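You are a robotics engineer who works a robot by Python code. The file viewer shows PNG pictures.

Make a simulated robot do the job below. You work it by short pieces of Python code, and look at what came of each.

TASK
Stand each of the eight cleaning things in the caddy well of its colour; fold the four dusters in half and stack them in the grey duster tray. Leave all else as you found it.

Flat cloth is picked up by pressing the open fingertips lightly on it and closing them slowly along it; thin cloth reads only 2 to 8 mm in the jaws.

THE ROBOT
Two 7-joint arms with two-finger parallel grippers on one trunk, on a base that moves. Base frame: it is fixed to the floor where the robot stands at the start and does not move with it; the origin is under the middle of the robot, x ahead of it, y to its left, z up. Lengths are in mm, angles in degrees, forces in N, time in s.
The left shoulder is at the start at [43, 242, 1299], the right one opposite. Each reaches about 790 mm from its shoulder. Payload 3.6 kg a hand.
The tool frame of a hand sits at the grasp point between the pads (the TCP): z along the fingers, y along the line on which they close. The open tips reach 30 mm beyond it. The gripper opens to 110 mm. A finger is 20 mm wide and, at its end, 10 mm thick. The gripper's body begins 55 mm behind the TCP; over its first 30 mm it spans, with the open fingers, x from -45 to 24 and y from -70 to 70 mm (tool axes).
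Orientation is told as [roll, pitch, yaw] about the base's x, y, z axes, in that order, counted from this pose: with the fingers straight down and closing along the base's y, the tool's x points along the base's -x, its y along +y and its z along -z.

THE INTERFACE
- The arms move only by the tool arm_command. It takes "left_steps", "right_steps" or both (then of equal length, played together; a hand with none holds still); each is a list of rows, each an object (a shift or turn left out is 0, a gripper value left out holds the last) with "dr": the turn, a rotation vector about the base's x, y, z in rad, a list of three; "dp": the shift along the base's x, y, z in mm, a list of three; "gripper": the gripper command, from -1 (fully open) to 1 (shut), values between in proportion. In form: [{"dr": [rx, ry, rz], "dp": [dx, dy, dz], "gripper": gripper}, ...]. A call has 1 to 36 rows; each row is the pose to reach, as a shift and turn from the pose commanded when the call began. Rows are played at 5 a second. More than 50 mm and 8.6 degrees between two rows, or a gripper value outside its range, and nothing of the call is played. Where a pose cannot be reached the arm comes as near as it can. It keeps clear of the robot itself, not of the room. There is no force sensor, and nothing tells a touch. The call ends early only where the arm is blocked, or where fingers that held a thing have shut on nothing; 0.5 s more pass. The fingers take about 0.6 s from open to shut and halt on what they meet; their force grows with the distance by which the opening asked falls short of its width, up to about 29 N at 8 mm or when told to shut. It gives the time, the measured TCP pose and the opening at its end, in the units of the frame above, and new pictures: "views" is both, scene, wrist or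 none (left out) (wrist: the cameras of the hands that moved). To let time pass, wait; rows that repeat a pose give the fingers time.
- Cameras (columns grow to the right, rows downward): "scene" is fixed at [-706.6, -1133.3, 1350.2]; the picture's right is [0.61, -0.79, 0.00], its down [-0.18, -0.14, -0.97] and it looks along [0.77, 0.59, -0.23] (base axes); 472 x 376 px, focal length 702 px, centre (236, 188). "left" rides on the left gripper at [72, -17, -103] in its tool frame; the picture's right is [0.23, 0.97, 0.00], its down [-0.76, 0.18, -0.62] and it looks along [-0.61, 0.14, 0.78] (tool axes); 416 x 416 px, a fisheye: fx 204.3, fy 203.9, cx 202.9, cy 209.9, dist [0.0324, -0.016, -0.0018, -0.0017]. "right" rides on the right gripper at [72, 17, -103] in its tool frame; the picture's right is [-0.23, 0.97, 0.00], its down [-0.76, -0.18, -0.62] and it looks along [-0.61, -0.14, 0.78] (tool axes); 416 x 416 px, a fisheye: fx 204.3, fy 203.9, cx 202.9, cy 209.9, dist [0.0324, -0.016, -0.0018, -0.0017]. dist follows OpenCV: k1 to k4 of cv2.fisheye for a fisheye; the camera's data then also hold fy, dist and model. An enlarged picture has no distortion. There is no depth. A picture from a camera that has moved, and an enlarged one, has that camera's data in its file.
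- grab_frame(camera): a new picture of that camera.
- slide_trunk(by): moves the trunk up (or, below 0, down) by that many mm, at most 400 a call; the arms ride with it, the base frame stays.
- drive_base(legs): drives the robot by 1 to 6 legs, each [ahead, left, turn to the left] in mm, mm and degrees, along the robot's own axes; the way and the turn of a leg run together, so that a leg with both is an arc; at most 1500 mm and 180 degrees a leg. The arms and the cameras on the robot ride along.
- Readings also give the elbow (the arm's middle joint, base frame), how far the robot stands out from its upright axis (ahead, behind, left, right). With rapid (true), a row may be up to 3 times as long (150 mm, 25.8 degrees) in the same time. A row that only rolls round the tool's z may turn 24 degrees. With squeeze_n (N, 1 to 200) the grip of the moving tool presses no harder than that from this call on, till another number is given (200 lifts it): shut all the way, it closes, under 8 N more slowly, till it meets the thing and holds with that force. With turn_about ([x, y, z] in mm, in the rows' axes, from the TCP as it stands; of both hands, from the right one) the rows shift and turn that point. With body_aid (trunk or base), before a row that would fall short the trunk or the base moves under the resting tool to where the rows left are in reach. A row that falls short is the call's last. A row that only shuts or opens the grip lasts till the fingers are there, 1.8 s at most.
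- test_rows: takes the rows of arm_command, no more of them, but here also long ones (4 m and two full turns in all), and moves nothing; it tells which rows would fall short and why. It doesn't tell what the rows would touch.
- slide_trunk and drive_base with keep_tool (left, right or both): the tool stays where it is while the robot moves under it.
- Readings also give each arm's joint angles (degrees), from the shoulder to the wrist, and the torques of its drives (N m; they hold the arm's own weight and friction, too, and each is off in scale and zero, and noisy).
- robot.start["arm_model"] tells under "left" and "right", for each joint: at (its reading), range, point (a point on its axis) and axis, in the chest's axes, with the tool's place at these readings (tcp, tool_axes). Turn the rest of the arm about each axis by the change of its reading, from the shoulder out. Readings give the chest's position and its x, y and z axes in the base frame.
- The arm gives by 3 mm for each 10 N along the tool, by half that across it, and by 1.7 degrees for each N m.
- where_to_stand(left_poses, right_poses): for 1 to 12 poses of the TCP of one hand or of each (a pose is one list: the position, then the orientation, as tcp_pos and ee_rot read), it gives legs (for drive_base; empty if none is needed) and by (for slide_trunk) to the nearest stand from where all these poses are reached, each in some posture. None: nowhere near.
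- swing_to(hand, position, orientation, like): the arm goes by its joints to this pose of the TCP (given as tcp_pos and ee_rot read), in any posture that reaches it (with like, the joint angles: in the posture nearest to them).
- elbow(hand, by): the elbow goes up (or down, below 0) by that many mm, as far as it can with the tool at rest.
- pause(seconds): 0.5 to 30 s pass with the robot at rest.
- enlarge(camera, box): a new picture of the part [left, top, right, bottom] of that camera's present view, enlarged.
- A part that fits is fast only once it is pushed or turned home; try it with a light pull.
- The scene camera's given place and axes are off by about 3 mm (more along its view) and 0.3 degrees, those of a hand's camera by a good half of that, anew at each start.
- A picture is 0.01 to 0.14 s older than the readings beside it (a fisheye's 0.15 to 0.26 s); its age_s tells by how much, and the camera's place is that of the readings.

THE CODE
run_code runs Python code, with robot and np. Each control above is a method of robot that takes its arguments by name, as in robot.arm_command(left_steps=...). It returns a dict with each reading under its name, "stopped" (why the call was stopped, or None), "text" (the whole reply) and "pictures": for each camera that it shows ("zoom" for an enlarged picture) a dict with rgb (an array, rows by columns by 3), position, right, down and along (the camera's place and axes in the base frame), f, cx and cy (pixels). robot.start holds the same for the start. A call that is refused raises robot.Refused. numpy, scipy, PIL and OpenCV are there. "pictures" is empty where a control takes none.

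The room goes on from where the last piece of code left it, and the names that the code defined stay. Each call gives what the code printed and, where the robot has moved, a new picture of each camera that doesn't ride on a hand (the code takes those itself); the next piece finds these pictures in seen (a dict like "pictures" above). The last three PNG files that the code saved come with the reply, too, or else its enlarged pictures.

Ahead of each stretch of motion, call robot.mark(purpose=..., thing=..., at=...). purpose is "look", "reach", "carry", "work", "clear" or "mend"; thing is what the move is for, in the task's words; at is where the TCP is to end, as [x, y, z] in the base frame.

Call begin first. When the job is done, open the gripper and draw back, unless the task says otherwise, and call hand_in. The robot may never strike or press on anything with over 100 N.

Request:
begin()

```text
The code runs in /workdir/runs/start0.
t: 0.0
left_tcp_pos: [283.0, 0.8, 1073.7]
left_ee_rot: [0.2, 0.3, -0.4]
left_finger_gap: 110.0
left_joint angles: [106.1, 9.5, -107.1, 122.1, 117.4, -84.2, 134.0]
left_joint torques: [10.98, 1.08, 6.43, -0.66, 0.0, 0.07, 0.03]
left_elbow: [350.0, 265.9, 1357.2]
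right_tcp_pos: [330.7, -246.4, 1032.6]
right_ee_rot: [0.3, 0.1, -0.2]
right_finger_gap: 110.0
right_joint angles: [64.9, 62.1, -73.9, 132.2, 110.2, -111.4, 104.6]
right_joint torques: [9.93, 5.73, 4.81, 2.26, -0.02, 0.12, 0.07]
right_elbow: [196.9, -504.1, 1223.1]
trunk travel left (down, up): [-413.0, 350.0]
robot x, y, heading: [-1.0, 0.4, 0.1]
stands out: [420.0, 270.0, 340.0, 570.0]
chest position: [24.2, -0.2, 1299.7]
chest axes: [[0.9978, 0.0, -0.0658], [0.0, 1.0, 0.0001], [0.0658, -0.0001, 0.9978]]
at 0 s; pictures: scene
```

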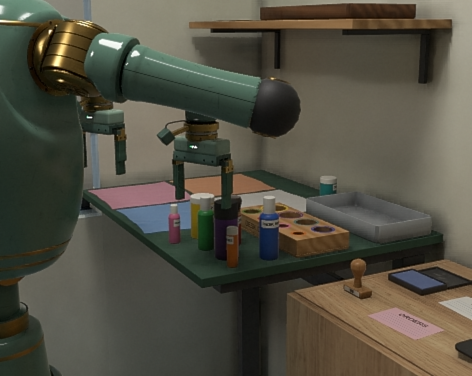

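```python
from PIL import Image
import cv2, json
print({k:(v if k not in('pictures','text') else '') for k,v in robot.start.items()})
def save(p,name,scale=1):
    im=Image.fromarray(p['rgb'])
    if scale!=1: im=im.resize((int(im.width*scale),int(im.height*scale)),Image.LANCZOS)
    im.save(name)
L0=robot.grab_frame(camera='left')['pictures']['left']
R0=robot.grab_frame(camera='right')['pictures']['right']
Z0=robot.enlarge(camera='scene',box=[70,150,290,300])['pictures']['zoom']
for p in (L0,R0,Z0): print({k:(v if k!='rgb' else v.shape) for k,v in p.items()})
save(L0,'l0.png',2);save(R0,'r0.png',2);save(Z0,'z0.png',1)
```

```text
{'stopped': None, 'text': '', 't': 0.0, 'left_tcp_pos': [283.0, 0.8, 1073.7], 'left_ee_rot': [0.2, 0.3, -0.4], 'left_finger_gap': 110.0, 'left_joint angles': [106.1, 9.5, -107.1, 122.1, 117.4, -84.2, 134.0], 'left_joint torques': [10.98, 1.08, 6.43, -0.66, 0.0, 0.07, 0.03], 'left_elbow': [350.0, 265.9, 1357.2], 'right_tcp_pos': [330.7, -246.4, 1032.6], 'right_ee_rot': [0.3, 0.1, -0.2], 'right_finger_gap': 110.0, 'right_joint angles': [64.9, 62.1, -73.9, 132.2, 110.2, -111.4, 104.6], 'right_joint torques': [9.93, 5.73, 4.81, 2.26, -0.02, 0.12, 0.07], 'right_elbow': [196.9, -504.1, 1223.1], 'trunk travel left (down, up)': [-413.0, 350.0], 'robot x, y, heading': [-1.0, 0.4, 0.1], 'stands out': [420.0, 270.0, 340.0, 570.0], 'chest position': [24.2, -0.2, 1299.7], 'chest axes': [[0.9978, 0.0, -0.0658], [0.0, 1.0, 0.0001], [0.0658, -0.0001, 0.9978]], 'pictures': '', 'arm_model': {'left': {'at': [106.13, 9.53, -107.14, 122.06, 117.42, -84.23, 134.0], 'range': [[-66.0, 170.0], [-23.0, 147.0], [-147.0, 147.0], [2.0, 144.0], [-164.0, 164.0], [-164.0, 164.0], [-172.0, 172.0]], 'point': [[19.5, 173.9, 0.2], [19.5, 241.9, 0.2], [108.1, 257.4, 25.9], [321.8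, 266.1, 78.8], [320.8, 173.9, 49.8], [261.1, 0.3, -18.3], [264.5, 0.5, -73.2]], 'axis': [[0.0, -1.0, 0.0001], [-0.2782, 0.0001, 0.9605], [-0.9473, -0.1656, -0.2743], [0.219, 0.2905, -0.9315], [0.3046, 0.8866, 0.3481], [-0.6475, 0.6043, 0.4643], [-0.0604, -0.004, 0.9982]], 'slides': [False, False, False, False, False, False, False], 'tcp': [272.6, 1.0, -208.0], 'tool_axes': [[-0.9982, 0.0076, -0.0603], [0.0074, 1.0, 0.0044], [0.0604, 0.004, -0.9982]]}, 'right': {'at': [64.94, 62.05, -73.95, 132.23, 110.23, -111.4, 104.57], 'range': [[-66.0, 170.0], [-23.0, 147.0], [-147.0, 147.0], [2.0, 144.0], [-164.0, 164.0], [-164.0, 164.0], [-172.0, 172.0]], 'point': [[19.5, -173.5, 0.3], [19.5, -241.5, 0.3], [59.2, -324.2, -18.3], [177.8, -504.0, -64.8], [238.5, -428.8, -66.3], [311.1, -247.2, -56.0], [314.6, -246.9, -110.9]], 'axis': [[0.0, -1.0, 0.0001], [-0.4232, -0.0001, -0.906], [0.4246, -0.8834, -0.1982], [0.1854, -0.1295, 0.9741], [0.3707, 0.9273, 0.0527], [0.8694, 0.2171, -0.4439], [0.0643, 0.0058, -0.9979]], 'slides': [False, False, False, False, False, False, False], 'tcp': [323.3, -246.1, -245.6], 'tool_axes': [[-0.9979, 0.0044, -0.0643], [0.004, 1.0, 0.006], [0.0643, 0.0058, -0.9979]]}}}
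{'position': array([ 211. ,  -16. , 1177.4]), 'right': array([-0.2195,  0.9756,  0.0051]), 'down': array([0.7662, 0.169 , 0.6201]), 'along': array([ 0.6041,  0.14  , -0.7845]), 'f': 204.3, 'cx': 202.9, 'cy': 209.9, 'fy': 203.9, 'dist': array([ 0.0324, -0.016 , -0.0018, -0.0017]), 'model': 'fisheye', 'age_s': 0.222, 'rgb': (416, 416, 3)}
{'position': array([ 257.6, -230.3, 1135.9]), 'right': array([0.2316, 0.9728, 0.0054]), 'down': array([ 0.7615, -0.1848,  0.6213]), 'along': array([ 0.6053, -0.1397, -0.7836]), 'f': 204.3, 'cx': 202.9, 'cy': 209.9, 'fy': 203.9, 'dist': array([ 0.0324, -0.016 , -0.0018, -0.0017]), 'model': 'fisheye', 'age_s': 0.214, 'rgb': (416, 416, 3)}
{'position': array([ -706.6, -1133.3,  1350.2]), 'right': array([ 0.6103, -0.7922,  0.    ]), 'down': array([-0.179 , -0.1379, -0.9741]), 'along': array([ 0.7717,  0.5945, -0.226 ]), 'f': 1505.3, 'cx': 356.1, 'cy': 108.6, 'age_s': 0.099, 'rgb': (376, 472, 3)}
at 0 s; pictures: l0.png, r0.png, z0.png
```

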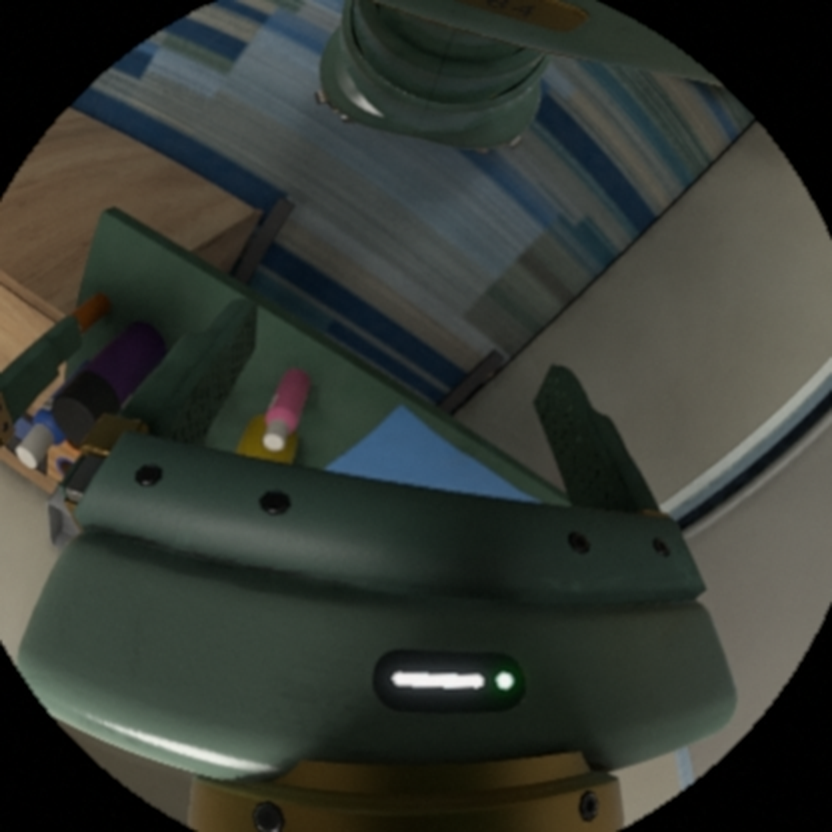

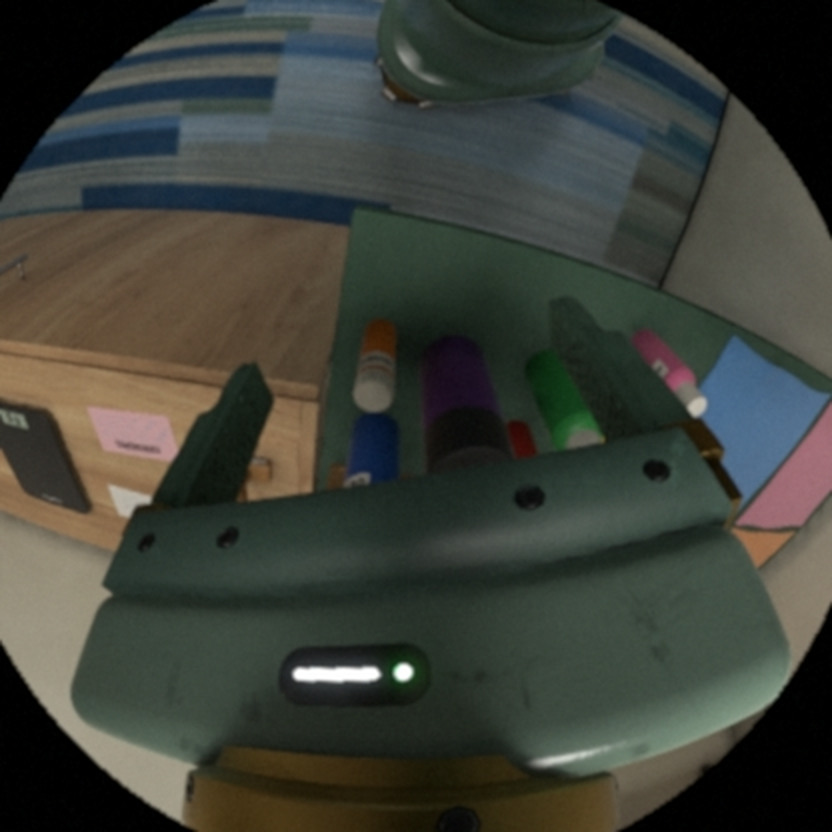

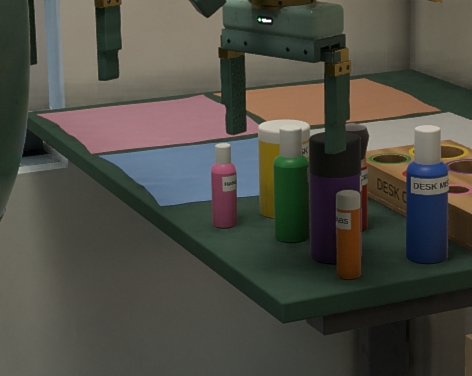

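```python
def zoom(cam,box,name=None,scale=2):
    p=robot.enlarge(camera=cam,box=box)['pictures']['zoom']
    if name: save(p,name,scale)
    return p
Z1=zoom('scene',[160,185,270,273],'z1.png')
Z2=zoom('scene',[240,180,360,276],'z2.png')
Z3=zoom('scene',[300,160,450,280],'z3.png')
```

```text
at 0 s; pictures: z1.png, z2.png, z3.png
```

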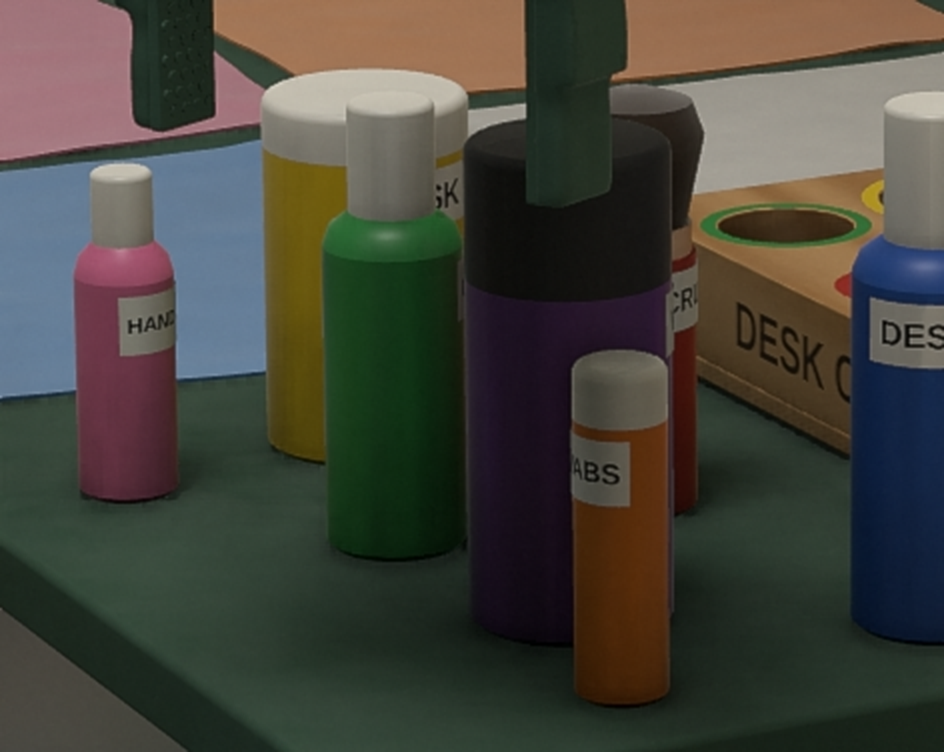

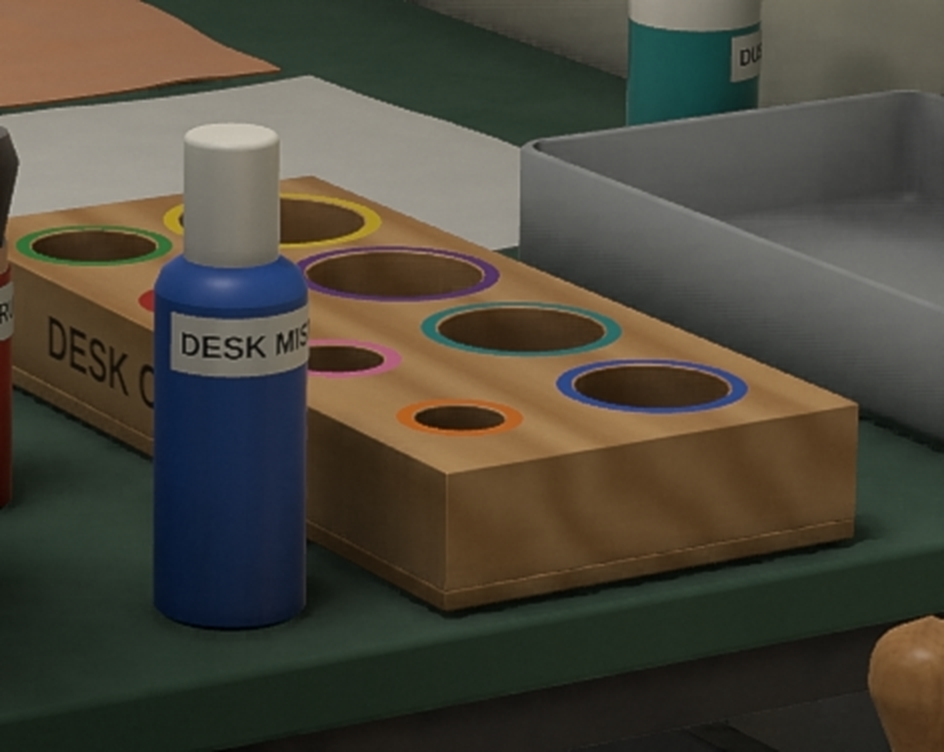

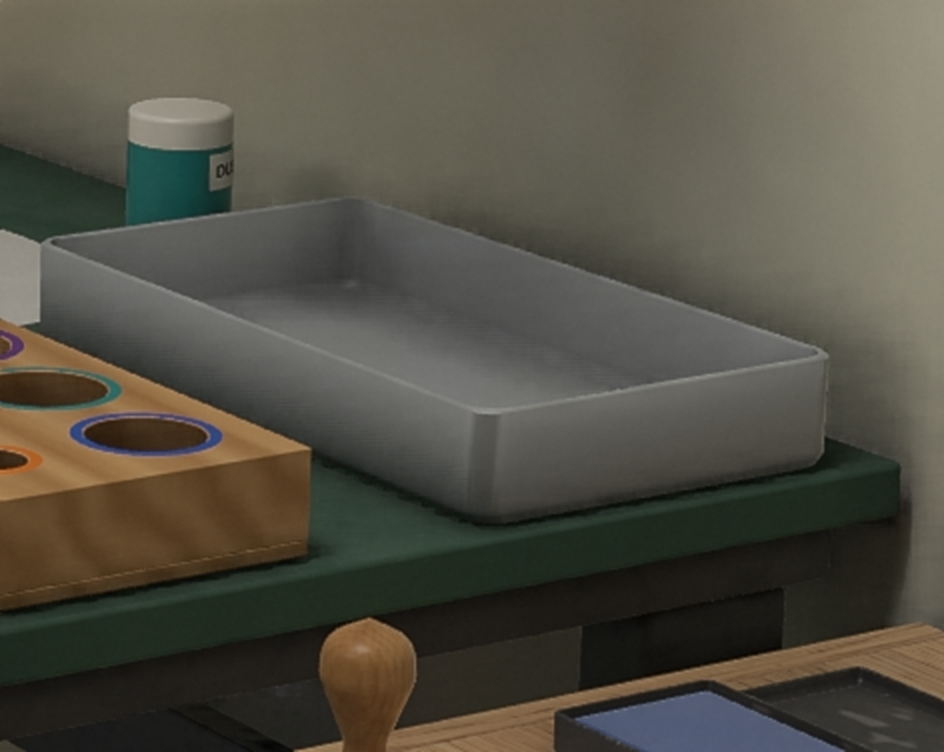

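```python
Z4=zoom('scene',[75,160,200,260],'z4.png')
Z5=zoom('scene',[195,140,345,260],'z5.png')
Z6=zoom('right',[150,80,370,280],'z6.png')
print({k:(v if k!='rgb' else v.shape) for k,v in Z6.items()})
```

```text
{'position': array([ 257.6, -230.3, 1135.9]), 'right': array([0.2316, 0.9728, 0.0054]), 'down': array([ 0.7615, -0.1848,  0.6213]), 'along': array([ 0.6053, -0.1397, -0.7836]), 'f': 259.9, 'cx': 79.0, 'cy': 278.8, 'age_s': 0.214, 'rgb': (416, 416, 3)}
at 0 s; pictures: z4.png, z5.png, z6.png
```

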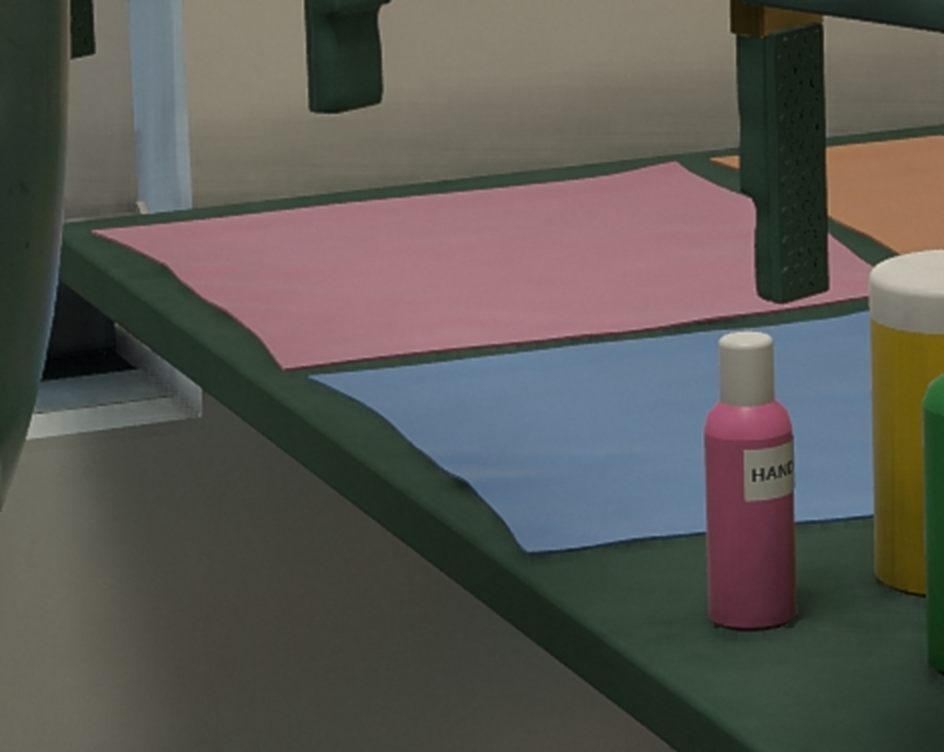

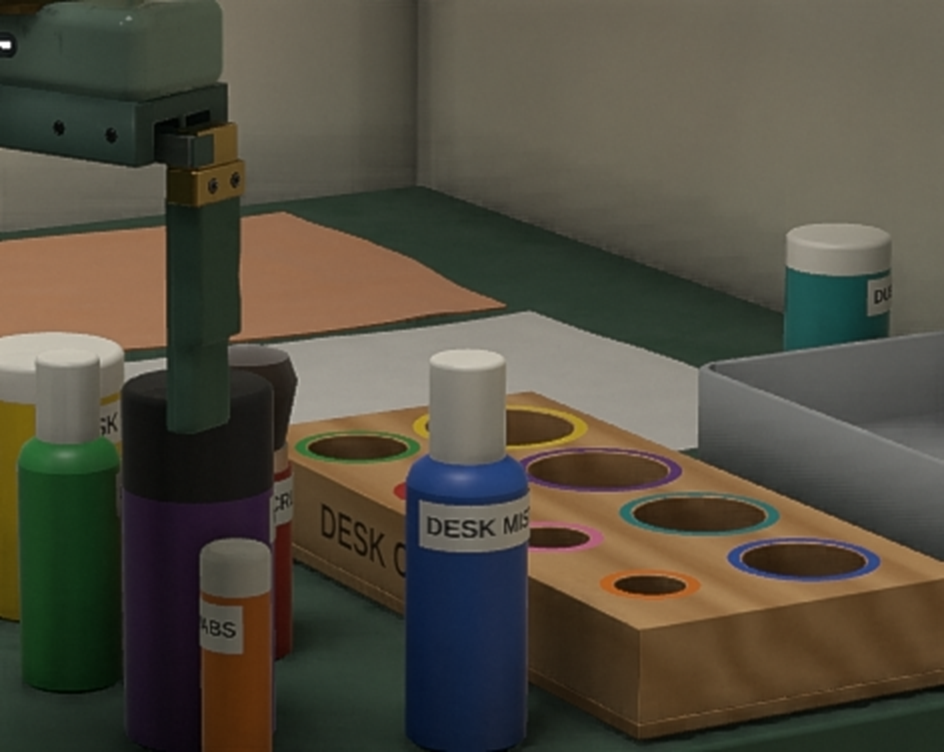

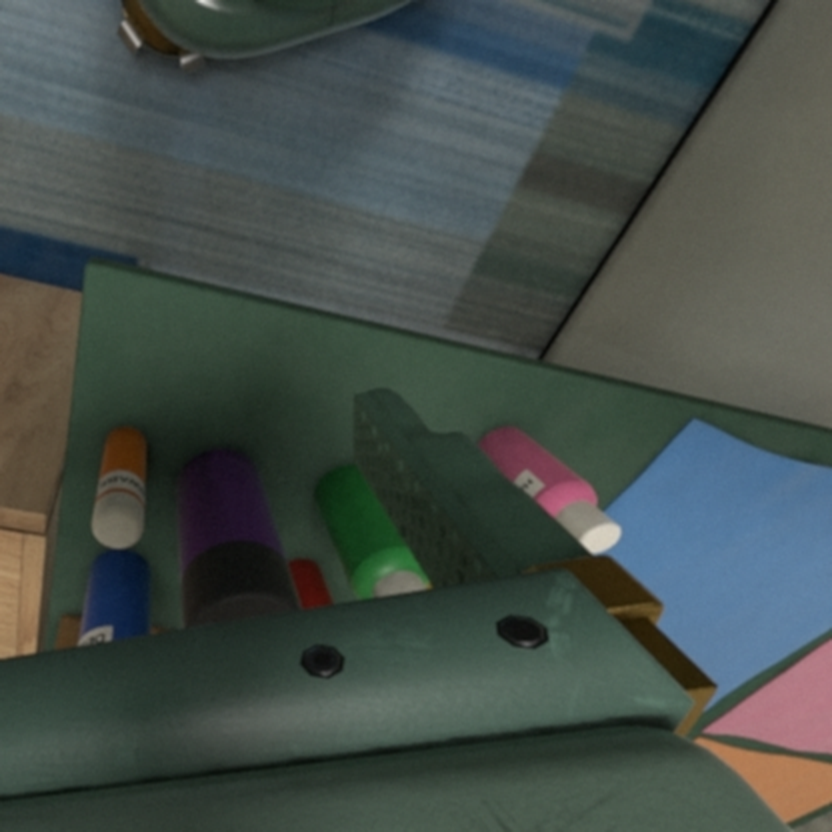

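```python
from scipy.spatial.transform import Rotation as Rot
from scipy.optimize import least_squares
np.set_printoptions(precision=1,suppress=True,linewidth=160)
def ray(p,u,v,s=1):
    u=u/s;v=v/s
    x=(u-p['cx'])/p['f']; y=(v-p['cy'])/p.get('fy',p['f'])
    if p.get('model')=='fisheye':
        td=np.hypot(x,y); k=p['dist']; th=td
        for _ in range(20): th=td/(1+k[0]*th**2+k[1]*th**4+k[2]*th**6+k[3]*th**8)
        d=np.array([np.sin(th)*x/max(td,1e-9),np.sin(th)*y/max(td,1e-9),np.cos(th)])
    else: d=np.array([x,y,1.])
    d=d[0]*np.array(p['right'])+d[1]*np.array(p['down'])+d[2]*np.array(p['along'])
    return np.array(p['position'],float),d/np.linalg.norm(d)
def proj(p,X,s=1):
    X=np.atleast_2d(np.array(X,float))-p['position']
    c=np.stack([X@p['right'],X@p['down'],X@p['along']],1)
    if p.get('model')=='fisheye':
        r=np.hypot(c[:,0],c[:,1]); th=np.arctan2(r,c[:,2]);k=p['dist']
        td=th*(1+k[0]*th**2+k[1]*th**4+k[2]*th**6+k[3]*th**8)
        x=td*c[:,0]/np.maximum(r,1e-9);y=td*c[:,1]/np.maximum(r,1e-9)
    else: x=c[:,0]/c[:,2];y=c[:,1]/c[:,2]
    return (np.stack([p['cx']+p['f']*x,p['cy']+p.get('fy',p['f'])*y],1)*s).squeeze()
def onz(p,u,v,z,s=2):
    o,d=ray(p,u,v,s); return o+d*(z-o[2])/d[2]
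def tri(*obs):
    A=np.zeros((3,3));b=np.zeros(3);rs=[]
    for ob in obs:
        o,d=ray(*ob);M=np.eye(3)-np.outer(d,d);A+=M;b+=M@o;rs.append((o,M))
    X=np.linalg.solve(A,b)
    return X,np.array([np.linalg.norm(M@(X-o)) for o,M in rs])
print('corner',tri((Z6,86,263,2),(L0,110,208,2),(Z0,285,304,1)))
print('blue',tri((Z6,696,419,2),(L0,402,405,2),(Z4,527,551,2)))
print('pink top',tri((Z6,603,537,2),(L0,274,441,2),(Z1,121,173,2)))
print('orange top',tri((Z6,117,528,2),(Z1,619,364,2)))
print('blue top',tri((L0,28,456,2),(Z2,231,137,2)))
print('pink duster corner',tri((Z6,703,735,2),(Z0,268,139,1)))
```

```text
corner (array([ 292.5, -271.8,  853.2]), array([0.7, 9.2, 8.6]))
blue (array([441.7,  32.4, 862. ]), array([2.6, 3.8, 3.1]))
pink top (array([435.1, -70.7, 948.6]), array([2.9, 4.2, 3.3]))
orange top (array([ 386.6, -279.6,  943.9]), array([1.6, 1.6]))
blue top (array([ 474.1, -310. ,  991.9]), array([4.5, 4.5]))
pink duster corner (array([829.8, 198.3, 838.9]), array([6., 6.]))
at 0 s; pictures: none, as the robot has not moved
```

```python
def ortho(p,z,xr,yr,res=1.0):
    # image: up = +x, left = +y
    xs=np.arange(xr[1],xr[0],-res); ys=np.arange(yr[1],yr[0],-res)
    X,Y=np.meshgrid(xs,ys,indexing='ij')
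    uv=proj(p,np.stack([X.ravel(),Y.ravel(),np.full(X.size,z)],1)).reshape(X.shape+(2,)).astype(np.float32)-0.5
    return cv2.remap(p['rgb'],uv[...,0],uv[...,1],cv2.INTER_CUBIC)
from PIL import ImageDraw
def grid(img,xr,yr,res,step=100):
    im=Image.fromarray(img);d=ImageDraw.Draw(im)
    for x in np.arange(np.ceil(xr[0]/step)*step,xr[1],step):
        r=(xr[1]-x)/res; d.line([(0,r),(im.width,r)],fill=(255,255,255),width=1) if False else None
        d.text((2,r-10),'x%d'%x,fill=(255,255,0))
        for y in np.arange(np.ceil(yr[0]/step)*step,yr[1],step):
            c=(yr[1]-y)/res; d.line([(c-4,r),(c+4,r)],fill=(255,255,0));d.line([(c,r-4),(c,r+4)],fill=(255,255,0))
    for y in np.arange(np.ceil(yr[0]/step)*step,yr[1],step):
        d.text(((yr[1]-y)/res+2,2),'y%d'%y,fill=(255,255,0))
    return im
ZA=zoom('scene',[70,150,260,301]);ZB=zoom('scene',[260,150,450,301])
xr=(250,1250);yr=(-600,650)
a=ortho(ZA,858,xr,yr,1.25);b=ortho(ZB,858,xr,yr,1.25)
grid(np.maximum(a,b),xr,yr,1.25).save('o.png')
a=ortho(L0,858,xr,yr,1.25);grid(a,xr,yr,1.25).save('ol.png')
a=ortho(R0,858,xr,yr,1.25);grid(a,xr,yr,1.25).save('or.png')
```

```text
at 0 s; pictures: o.png, ol.png, or.png
```

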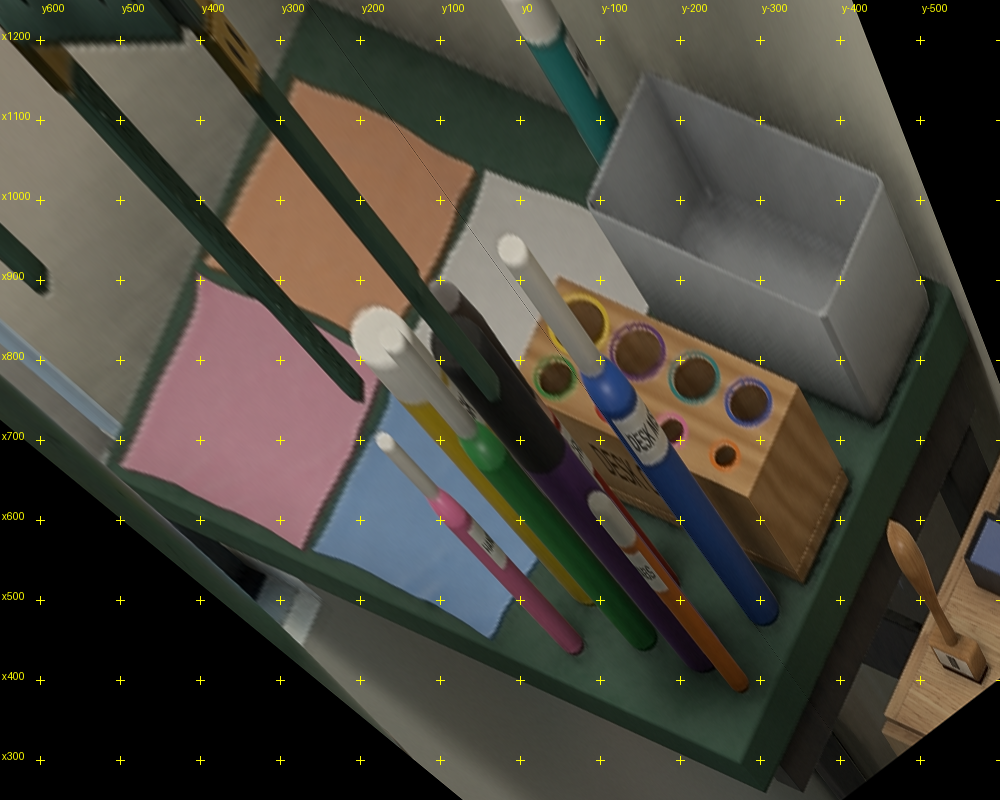

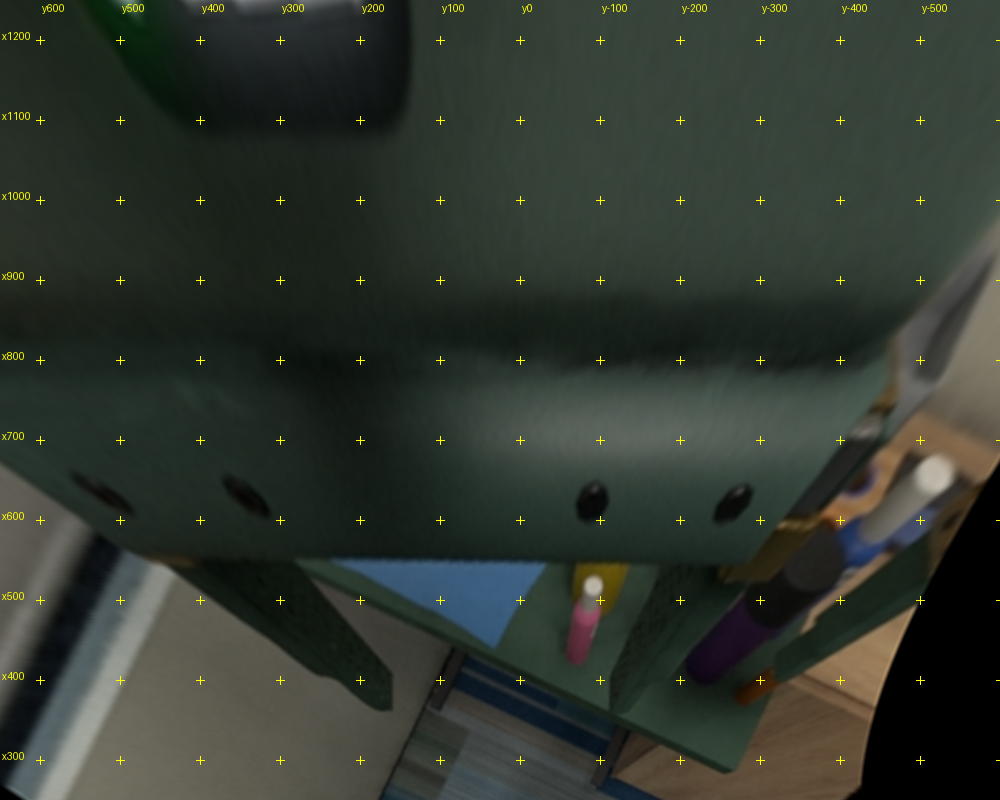

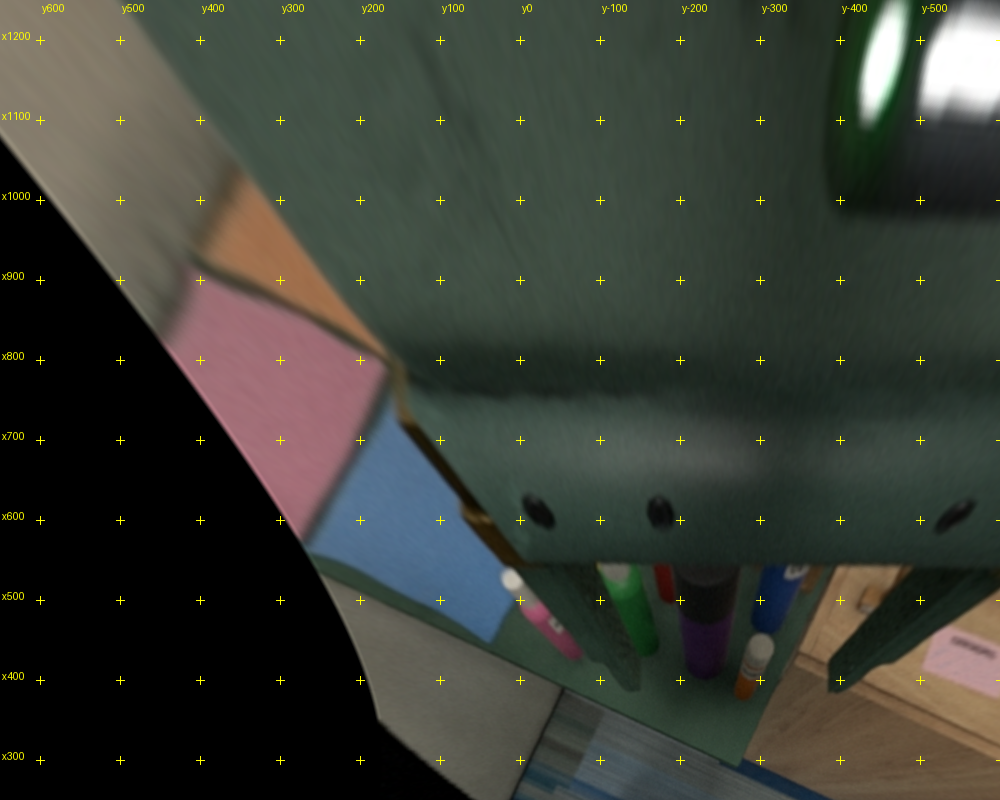

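```python
T=859.
def cyl(p,ul,ur,vb,vtop,z=T,s=2):
    um=(ul+ur)/2
    F=onz(p,um,vb,z,s); o=np.array(p['position']); h=(F-o)[:2]; h/=np.linalg.norm(h)
    a=ray(p,ul,vb,s)[1];b=ray(p,ur,vb,s)[1]
    r=np.arccos(a@b)/2*np.linalg.norm(F-o); r*=1+r/1400
    C=F[:2]+h*r
    d=ray(p,um,vtop,s)[1]; t=np.linalg.norm(C-o[:2])/np.linalg.norm(d[:2])
    return C,round(2*r,1),round(o[2]+t*d[2]-z,1)
print('pink',cyl(Z1,79,179,499,173))
print('green',cyl(Z1,327,466,558,103))
print('orange',cyl(Z1,575,670,704,364))
print('purple',cyl(Z1,470,674,642,145))
print('yellow',cyl(Z1,266,470,465,93))
print('red',cyl(Z1,610,698,515,100))
print('blue',cyl(Z2,154,306,627,137))
# caddy
b0=onz(Z2,446,610,T);b1=onz(Z2,854,540,T);print(b0,b1)
for (u,v,b) in((448,474,b0),(858,406,b1)):
    o,d=ray(Z2,u,v,2);t=np.linalg.norm(b[:2]-o[:2])/np.linalg.norm(d[:2]);print(o+t*d)
H=T+43
for n,(u,v,l,r) in dict(orange=(460,417,413,507),blue=(652,386,573,733),teal=(522,328,437,607),purple=(394,273,305,485),pink=(340,358,290,390),green=(95,244,32,160),yellow=(273,220,180,365)).items():
    print(n,onz(Z2,u,v,H),np.linalg.norm(onz(Z2,l,v,H)-onz(Z2,r,v,H)).round(1))
print('caddy far',onz(Z2,312,176,H))
tb=onz(Z3,483,523,T);o,d=ray(Z3,483,411,2);t=np.linalg.norm(tb[:2]-o[:2])/np.linalg.norm(d[:2]);print('tray',tb,o+t*d)
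HT=(o+t*d)[2]
for u,v in((483,414),(835,353),(355,196),(35,240)): print(onz(Z3,u,v,HT))
print('table',onz(Z0,285,304,T,1),onz(Z3,900,464,T),onz(Z4,58,226,T),onz(Z5,420,186,T))
```

```text
pink (array([445.6, -65.7]), np.float64(27.2), np.float64(87.5))
green (array([ 454.7, -153.2]), np.float64(36.9), np.float64(118.3))
orange (array([ 396.2, -274.8]), np.float64(23.3), np.float64(82.8))
purple (array([ 436.2, -227.3]), np.float64(52.2), np.float64(122.1))
yellow (array([520.5, -87.6]), np.float64(57.3), np.float64(98.5))
red (array([ 520.5, -188.9]), np.float64(23.8), np.float64(111.6))
blue (array([ 489.1, -303.3]), np.float64(42.2), np.float64(133.1))
[ 520.  -354.4  859. ] [ 644.3 -413.5  859. ]
[ 519.9 -354.2  898.3]
[ 644.2 -413.2  899.1]
orange [ 557.4 -334.   902. ] 26.5
blue [ 617.2 -361.   902. ] 46.1
teal [ 646.5 -298.8  902. ] 50.8
purple [ 675.4 -234.2  902. ] 55.8
pink [ 586.5 -273.7  902. ] 29.3
green [ 646.9 -140.2  902. ] 40.4
yellow [ 705.9 -167.8  902. ] 59.4
caddy far [ 761.2 -145.4  902. ]
tray [ 719.9 -444.9  859. ] [ 719.1 -443.1  901.8]
[ 715.5 -444.9  901.8]
[ 874.7 -513.8  901.8]
[ 996.1 -242.6  901.8]
[ 840.8 -173.7  901.8]
table [ 296.4 -277.6  859. ] [ 886.3 -538.   859. ] [662.  514.1 859. ] [1249.5  260.4  859. ]
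at 0 s; pictures: none, as the robot has not moved
```

```python
O=np.array([294.,-274.]);ANG=-24.5
U=np.array([np.cos(np.radians(ANG)),np.sin(np.radians(ANG))]);V=np.array([-U[1],U[0]])
def W(u,v,z=None):
    p=O+U*u+V*v
    return p if z is None else np.array([p[0],p[1],z])
def UV(p): 
    d=np.array(p[:2])-O; return np.array([d@U,d@V])
for n,p in dict(robot=(0,0),yellowwell=(706,-168),bluewell=(617,-361),tray0=(715.5,-445),tray2=(996,-242),far=(1249,260),fl=(662,514),b0=(448,33),b1=(562,258),p0=(565,272),p1=(668,500),o0=(920,398),o1=(1150,280),o2=(1040,60),w0=(1035,42)).items(): print(n,UV(p))
def q(**k):
    try:
        r=robot.where_to_stand(**k);print(r['text'])
    except robot.Refused as e: print('ref',e)
q(right_poses=[[706,-168,950,0,0,-25],[617,-361,980,0,0,-25],[396,-275,930,0,0,-25],[446,-66,930,0,0,-25]])
q(right_poses=[[980,-170,930,0,0,-25]])
q(right_poses=[[980,-170,930,0,-30,-25]])
q(right_poses=[[980,-170,930,0,-45,-25],[646,-299,930,0,-45,-25]])
q(right_poses=[list(W(540,60,900))+[0,0,-25]],left_poses=[list(W(540,280,900))+[0,0,-25]])
q(right_poses=[list(W(540,60,900))+[0,-30,-25]],left_poses=[list(W(540,280,900))+[0,-30,-25]])
q(right_poses=[list(W(405,620,890))+[0,0,-25]],left_poses=[list(W(405,830,890))+[0,0,-25]])
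```

```text
robot [-381.2  127.4]
yellowwell [330.9 267.3]
bluewell [330.   54.8]
tray0 [454.5  19.2]
tray2 [625.5 320.2]
far [647.6 882. ]
fl [  8.1 869.7]
b0 [ 12.8 343.2]
b1 [ 23.3 595.2]
p0 [ 20.2 609.2]
p1 [ 19.4 859.4]
o0 [291.  871.1]
o1 [549.2 859.1]
o2 [540.3 613.3]
w0 [543.2 594.8]
legs: [[225.0, 75.0, 0.0]]
by: 0.0
legs: [[375.0, 75.0, 0.0], [0.0, 0.0, 30.0]]
by: 0.0
legs: [[375.0, 150.0, 0.0]]
by: -100.0
legs: [[300.0, 225.0, 0.0]]
by: -200.0
legs: None
by: None
legs: [[300.0, -75.0, 0.0], [0.0, 0.0, -30.0]]
by: 0.0
legs: [[450.0, 300.0, 0.0], [0.0, 0.0, -15.0]]
by: -100.0
at 0 s; pictures: scene
```

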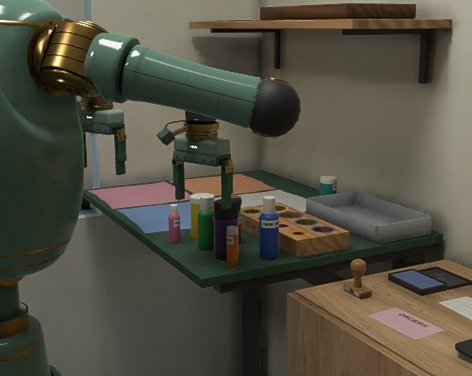

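```python
S0=zoom('scene',[0,0,472,376],'s0.png')
Z7=zoom('left',[120,0,320,240],'z7.png')
xr=(-100,900);yr=(-600,650)
grid(ortho(L0,0,xr,yr,1.25),xr,yr,1.25).save('ol.png')
# robot silhouette radius on the scene picture
for u,v in((82,120),(82,180),(78,230),(68,255),(50,272),(25,290),(35,310),(43,345),(45,370)):
    o,d=ray(S0,u,v,1); h=d[:2]/np.linalg.norm(d[:2]); t=-(o[:2]@h); P=o+d*t/np.linalg.norm(d[:2]); print(u,v,P,np.linalg.norm(P[:2]).round())
```

```text
82 120 [ 142.8 -119.7 1179.6] 186.0
82 180 [ 139.1 -115.6 1066.2] 181.0
78 230 [ 130.7 -106.6  968.4] 169.0
68 255 [115.7 -91.3 919.1] 147.0
50 272 [ 89.7 -67.  886.6] 112.0
25 290 [ 52.3 -36.2 853.9] 64.0
35 310 [ 64.8 -45.9 811.1] 79.0
43 345 [ 72.9 -52.6 736.3] 90.0
45 370 [ 73.4 -53.  682.4] 91.0
at 0 s; pictures: s0.png, z7.png, ol.png
```

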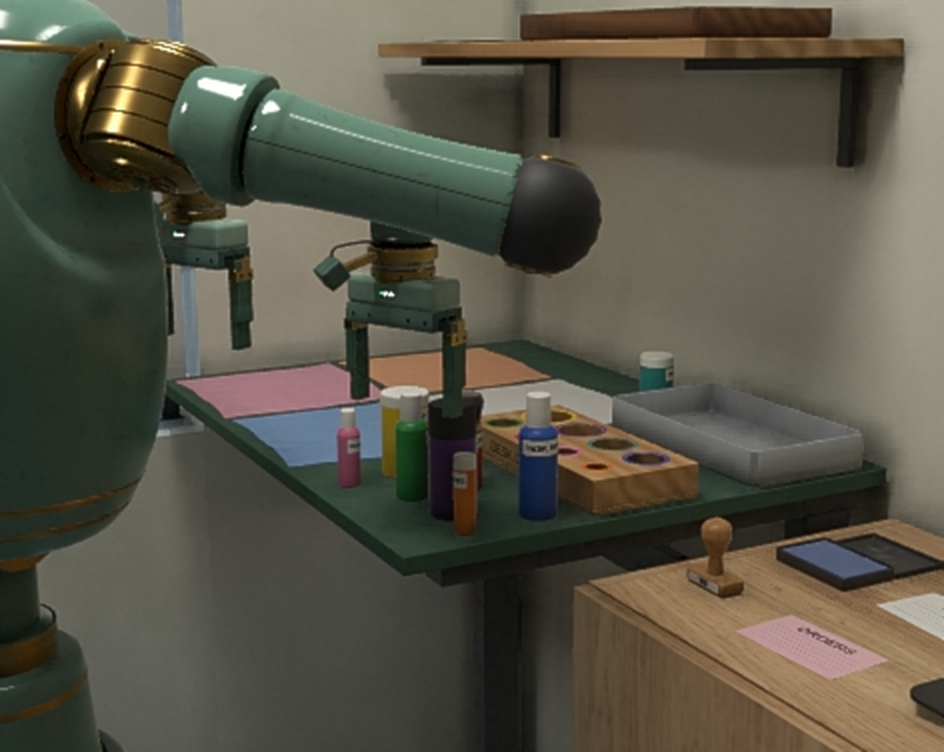

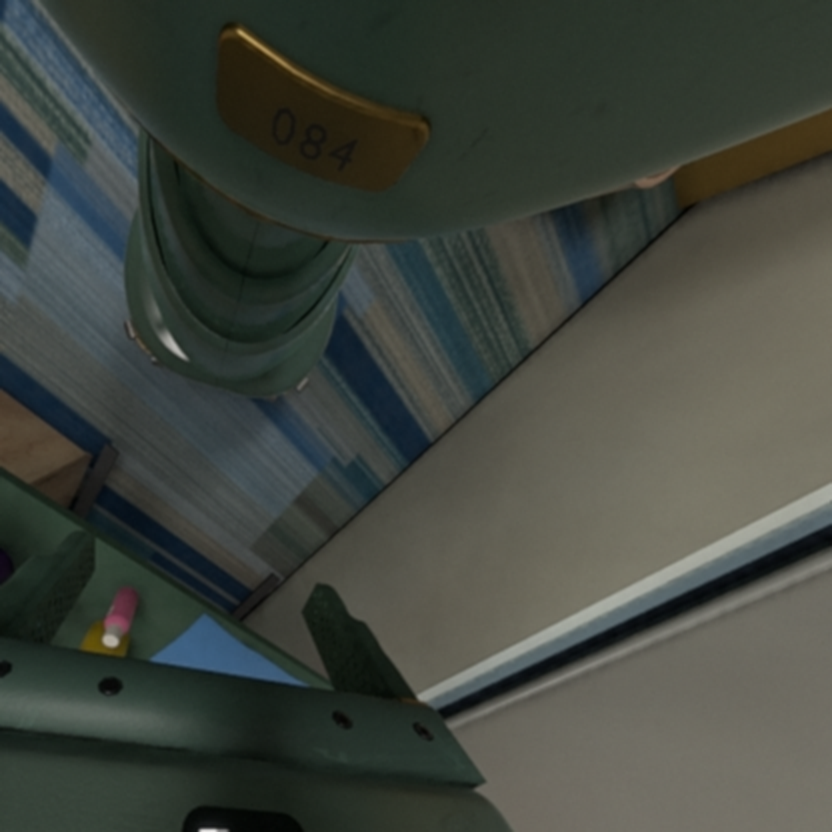

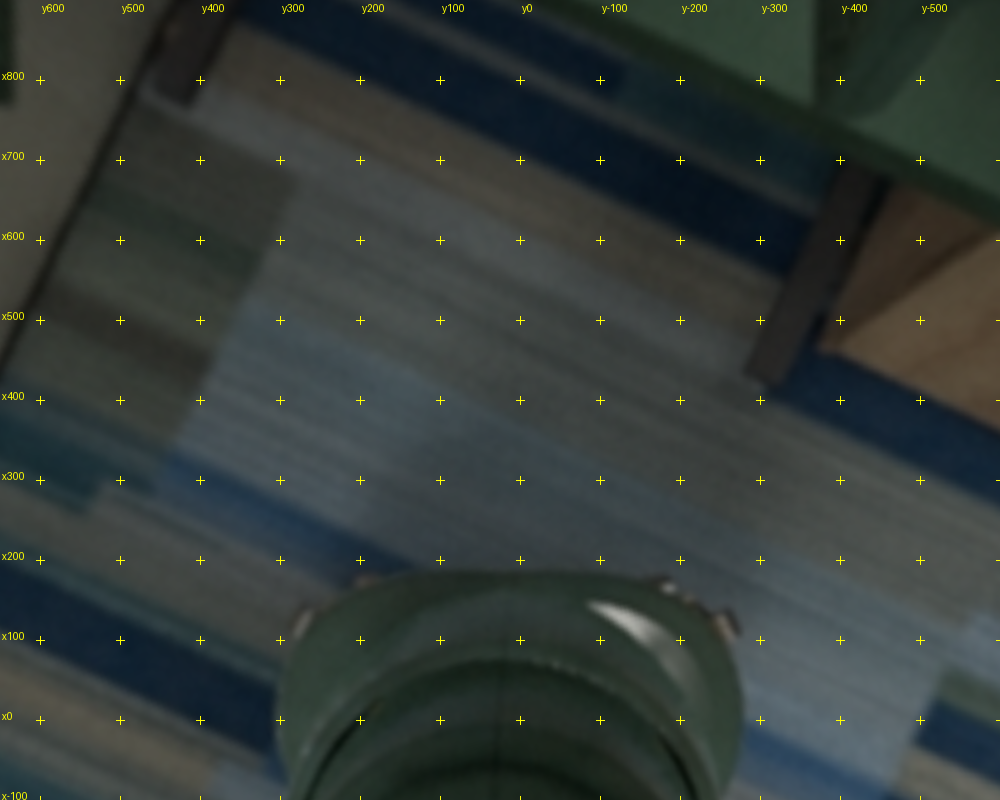

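```python
R0m=np.diag([-1.,1,-1])
def RM(rpy): return Rot.from_euler('xyz',rpy,degrees=True).as_matrix()@R0m
def RPY(M): return Rot.from_matrix(M@R0m).as_euler('xyz',degrees=True)
ST=dict(robot.start)
def row_to(hand,pos,rpy):
    p0=np.array(ST[hand+'_tcp_pos']);M0=RM(ST[hand+'_ee_rot'])
    return dict(dp=(np.array(pos)-p0).tolist(),dr=Rot.from_matrix(RM(rpy)@M0.T).as_rotvec().tolist())
for x,z,p in ((800,1250,-90),(850,1100,-90),(900,950,-90),(950,850,-90),(1000,700,-90),(850,900,-45),(800,900,-30),(700,900,0),(760,900,0),(650,900,0)):
    r=robot.test_rows(right_steps=[row_to('right',[x,-242,z],[0,p,0])]);print(x,z,p,r['text'])
```

```text
800 1250 -90 every row is in reach
850 1100 -90 right hand would fall short: row 1 (row 1: the arm is stretched; short by 46.0 mm and 8.0 degrees; the last pose is in reach with the trunk moved by -200.0 mm; with body_aid the robot looks for a place from which the rows are in reach)
900 950 -90 right hand would fall short: row 1 (row 1: the arm is stretched; short by 138.0 mm and 22.0 degrees; the last pose is in reach with the trunk moved by -350.0 mm; with body_aid the robot looks for a place from which the rows are in reach)
950 850 -90 right hand would fall short: row 1 (row 1: the arm is stretched; short by 222.0 mm and 31.0 degrees; the last pose is in reach with the trunk moved by -350.0 mm; with body_aid the robot looks for a place from which the rows are in reach)
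1000 700 -90 right hand would fall short: row 1 (row 1: the arm is stretched; short by 339.0 mm and 40.0 degrees; no clear posture reaches the last pose from here; it does with the base 200.0 mm ahead and 0.0 to the left and the trunk moved by -300.0; with body_aid the robot looks for a place from which the rows are in reach)
850 900 -45 right hand would fall short: row 1 (row 1: the arm is stretched; short by 139.0 mm and 11.0 degrees; the last pose is in reach with the trunk moved by -350.0 mm; with body_aid the robot looks for a place from which the rows are in reach)
800 900 -30 right hand would fall short: row 1 (row 1: the arm is stretched; short by 115.0 mm and 7.0 degrees; the last pose is in reach with the trunk moved by -300.0 mm; with body_aid the robot looks for a place from which the rows are in reach)
700 900 0 right hand would fall short: row 1 (row 1: the arm is stretched; short by 86.0 mm and 0.0 degrees; the last pose is in reach with the trunk moved by -300.0 mm; with body_aid the robot looks for a place from which the rows are in reach)
760 900 0 right hand would fall short: row 1 (row 1: the arm is stretched; short by 143.0 mm and 0.0 degrees; the last pose is in reach with the trunk moved by -400.0 mm; with body_aid the robot looks for a place from which the rows are in reach)
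650 900 0 right hand would fall short: row 1 (row 1: the arm is stretched; short by 38.0 mm and 0.0 degrees; the last pose is in reach with the trunk moved by -200.0 mm; with body_aid the robot looks for a place from which the rows are in reach)
at 0 s; pictures: scene
```

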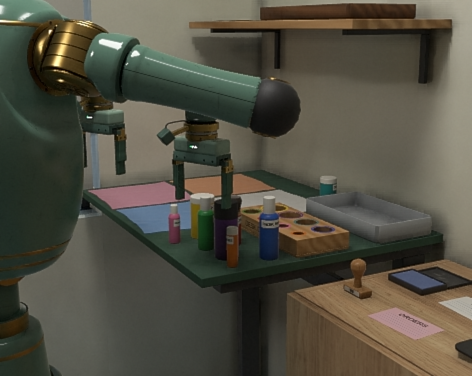

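```python
AM=robot.start['arm_model']
def fk(hand,qd):
    m=AM[hand];Rr=np.eye(3);t=np.zeros(3);pts=[]
    for i in range(7):
        p=np.array(m['point'][i]);a=np.array(m['axis'][i]);a=a/np.linalg.norm(a)
        pts.append(Rr@p+t)
        Ri=Rot.from_rotvec(a*np.radians(qd[i]-m['at'][i])).as_matrix()
        t=Rr@(p-Ri@p)+t;Rr=Rr@Ri
    return Rr@np.array(m['tcp'])+t,Rr@np.array(m['tool_axes']).T,np.array(pts)
def chest(bx,by,hd,z=1299.7,tilt=3.77,x=25.):
    Rz=Rot.from_euler('z',hd,degrees=True).as_matrix()
    return np.array([bx,by,0])+Rz@np.array([x,0,z]),Rz@Rot.from_euler('y',tilt,degrees=True).as_matrix()
def ik(hand,pos,M,ch,q0=None,elbow=None,we=0.02):
    c,Rc=ch;pl=Rc.T@(np.array(pos)-c);Ml=Rc.T@M
    m=AM[hand];rg=np.array(m['range']);q0=np.array(m['at'] if q0 is None else q0,float)
    def f(qq):
        p,Rr,pts=fk(hand,qq)
        r=[p-pl,Rot.from_matrix(Rr@Ml.T).as_rotvec()*300,(qq-q0)*0.01]
        if elbow is not None: r.append((Rc@pts[3]+c-elbow)*we)
        return np.concatenate(r)
    s=least_squares(f,np.clip(q0,rg[:,0]+1.1,rg[:,1]-1.1),bounds=(rg[:,0]+1,rg[:,1]-1))
    p,Rr,pts=fk(hand,s.x)
    return s.x,np.linalg.norm(s.fun[:6]),pts@Rc.T+c
# teal
for D in (45,47,48):
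    o,d=ray(Z3,180.5,110,2);a=ray(Z3,127,150,2)[1];b=ray(Z3,233.5,150,2)[1]
    P=o+d*D/np.arccos(a@b);print('teal top',D,P,UV(P))
# shelf
def onv(p,uu,vv,s,v=None,u=None):
    o,d=ray(p,uu,vv,s)
    if v is not None: t=(v-UV(o)[1])/(d[:2]@V)
    else: t=(u-UV(o)[0])/(d[:2]@U)
    P=o+t*d;return np.append(UV(P),P[2])
print('shelf back right',onv(S0,903,50,2,u=665),'bracket low',onv(S0,846,165,2,u=655),onv(S0,555,137,2,u=655))
vr=onv(S0,903,50,2,u=665)[1];s=onv(S0,706,58,2,v=vr);print('shelf front right',s,onv(S0,380,55,2,u=s[0]))
ch=chest(346,153,0)
for tilt in (0,10,20,30):
    print(tilt,ik('right',W(590,380,925),RM([0,-tilt,-8]),ch)[:2])
```

```text
teal top 45 [ 895.  -211.2  953.9] [520.9 306.4]
teal top 47 [ 966.2 -170.2  936.3] [568.7 373.2]
teal top 48 [1001.8 -149.7  927.5] [592.5 406.6]
shelf back right [ 665.    41.7 1350.7] bracket low [ 655.   113.5 1214.2] [ 655.   797.1 1212.1]
shelf front right [ 383.5   41.7 1342.4] [ 383.5  886.4 1343.2]
0 (array([ 75.2,  12.9, -76.8,  11.1, 102.1, -85. ,  30.6]), np.float64(24.337288838434183))
10 (array([ 73.2,  17.5, -77. ,  21. ,  95.9, -75.8,  33.2]), np.float64(0.04484078001781317))
20 (array([ 68.6,  29.7, -76.9,  47.2,  82.4, -67.7,  47.6]), np.float64(0.009378557658988155))
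30 (array([ 66. ,  35.5, -79.1,  59.4,  68.4, -58. ,  57.6]), np.float64(0.006208965977329513))
at 0 s; pictures: none, as the robot has not moved
```

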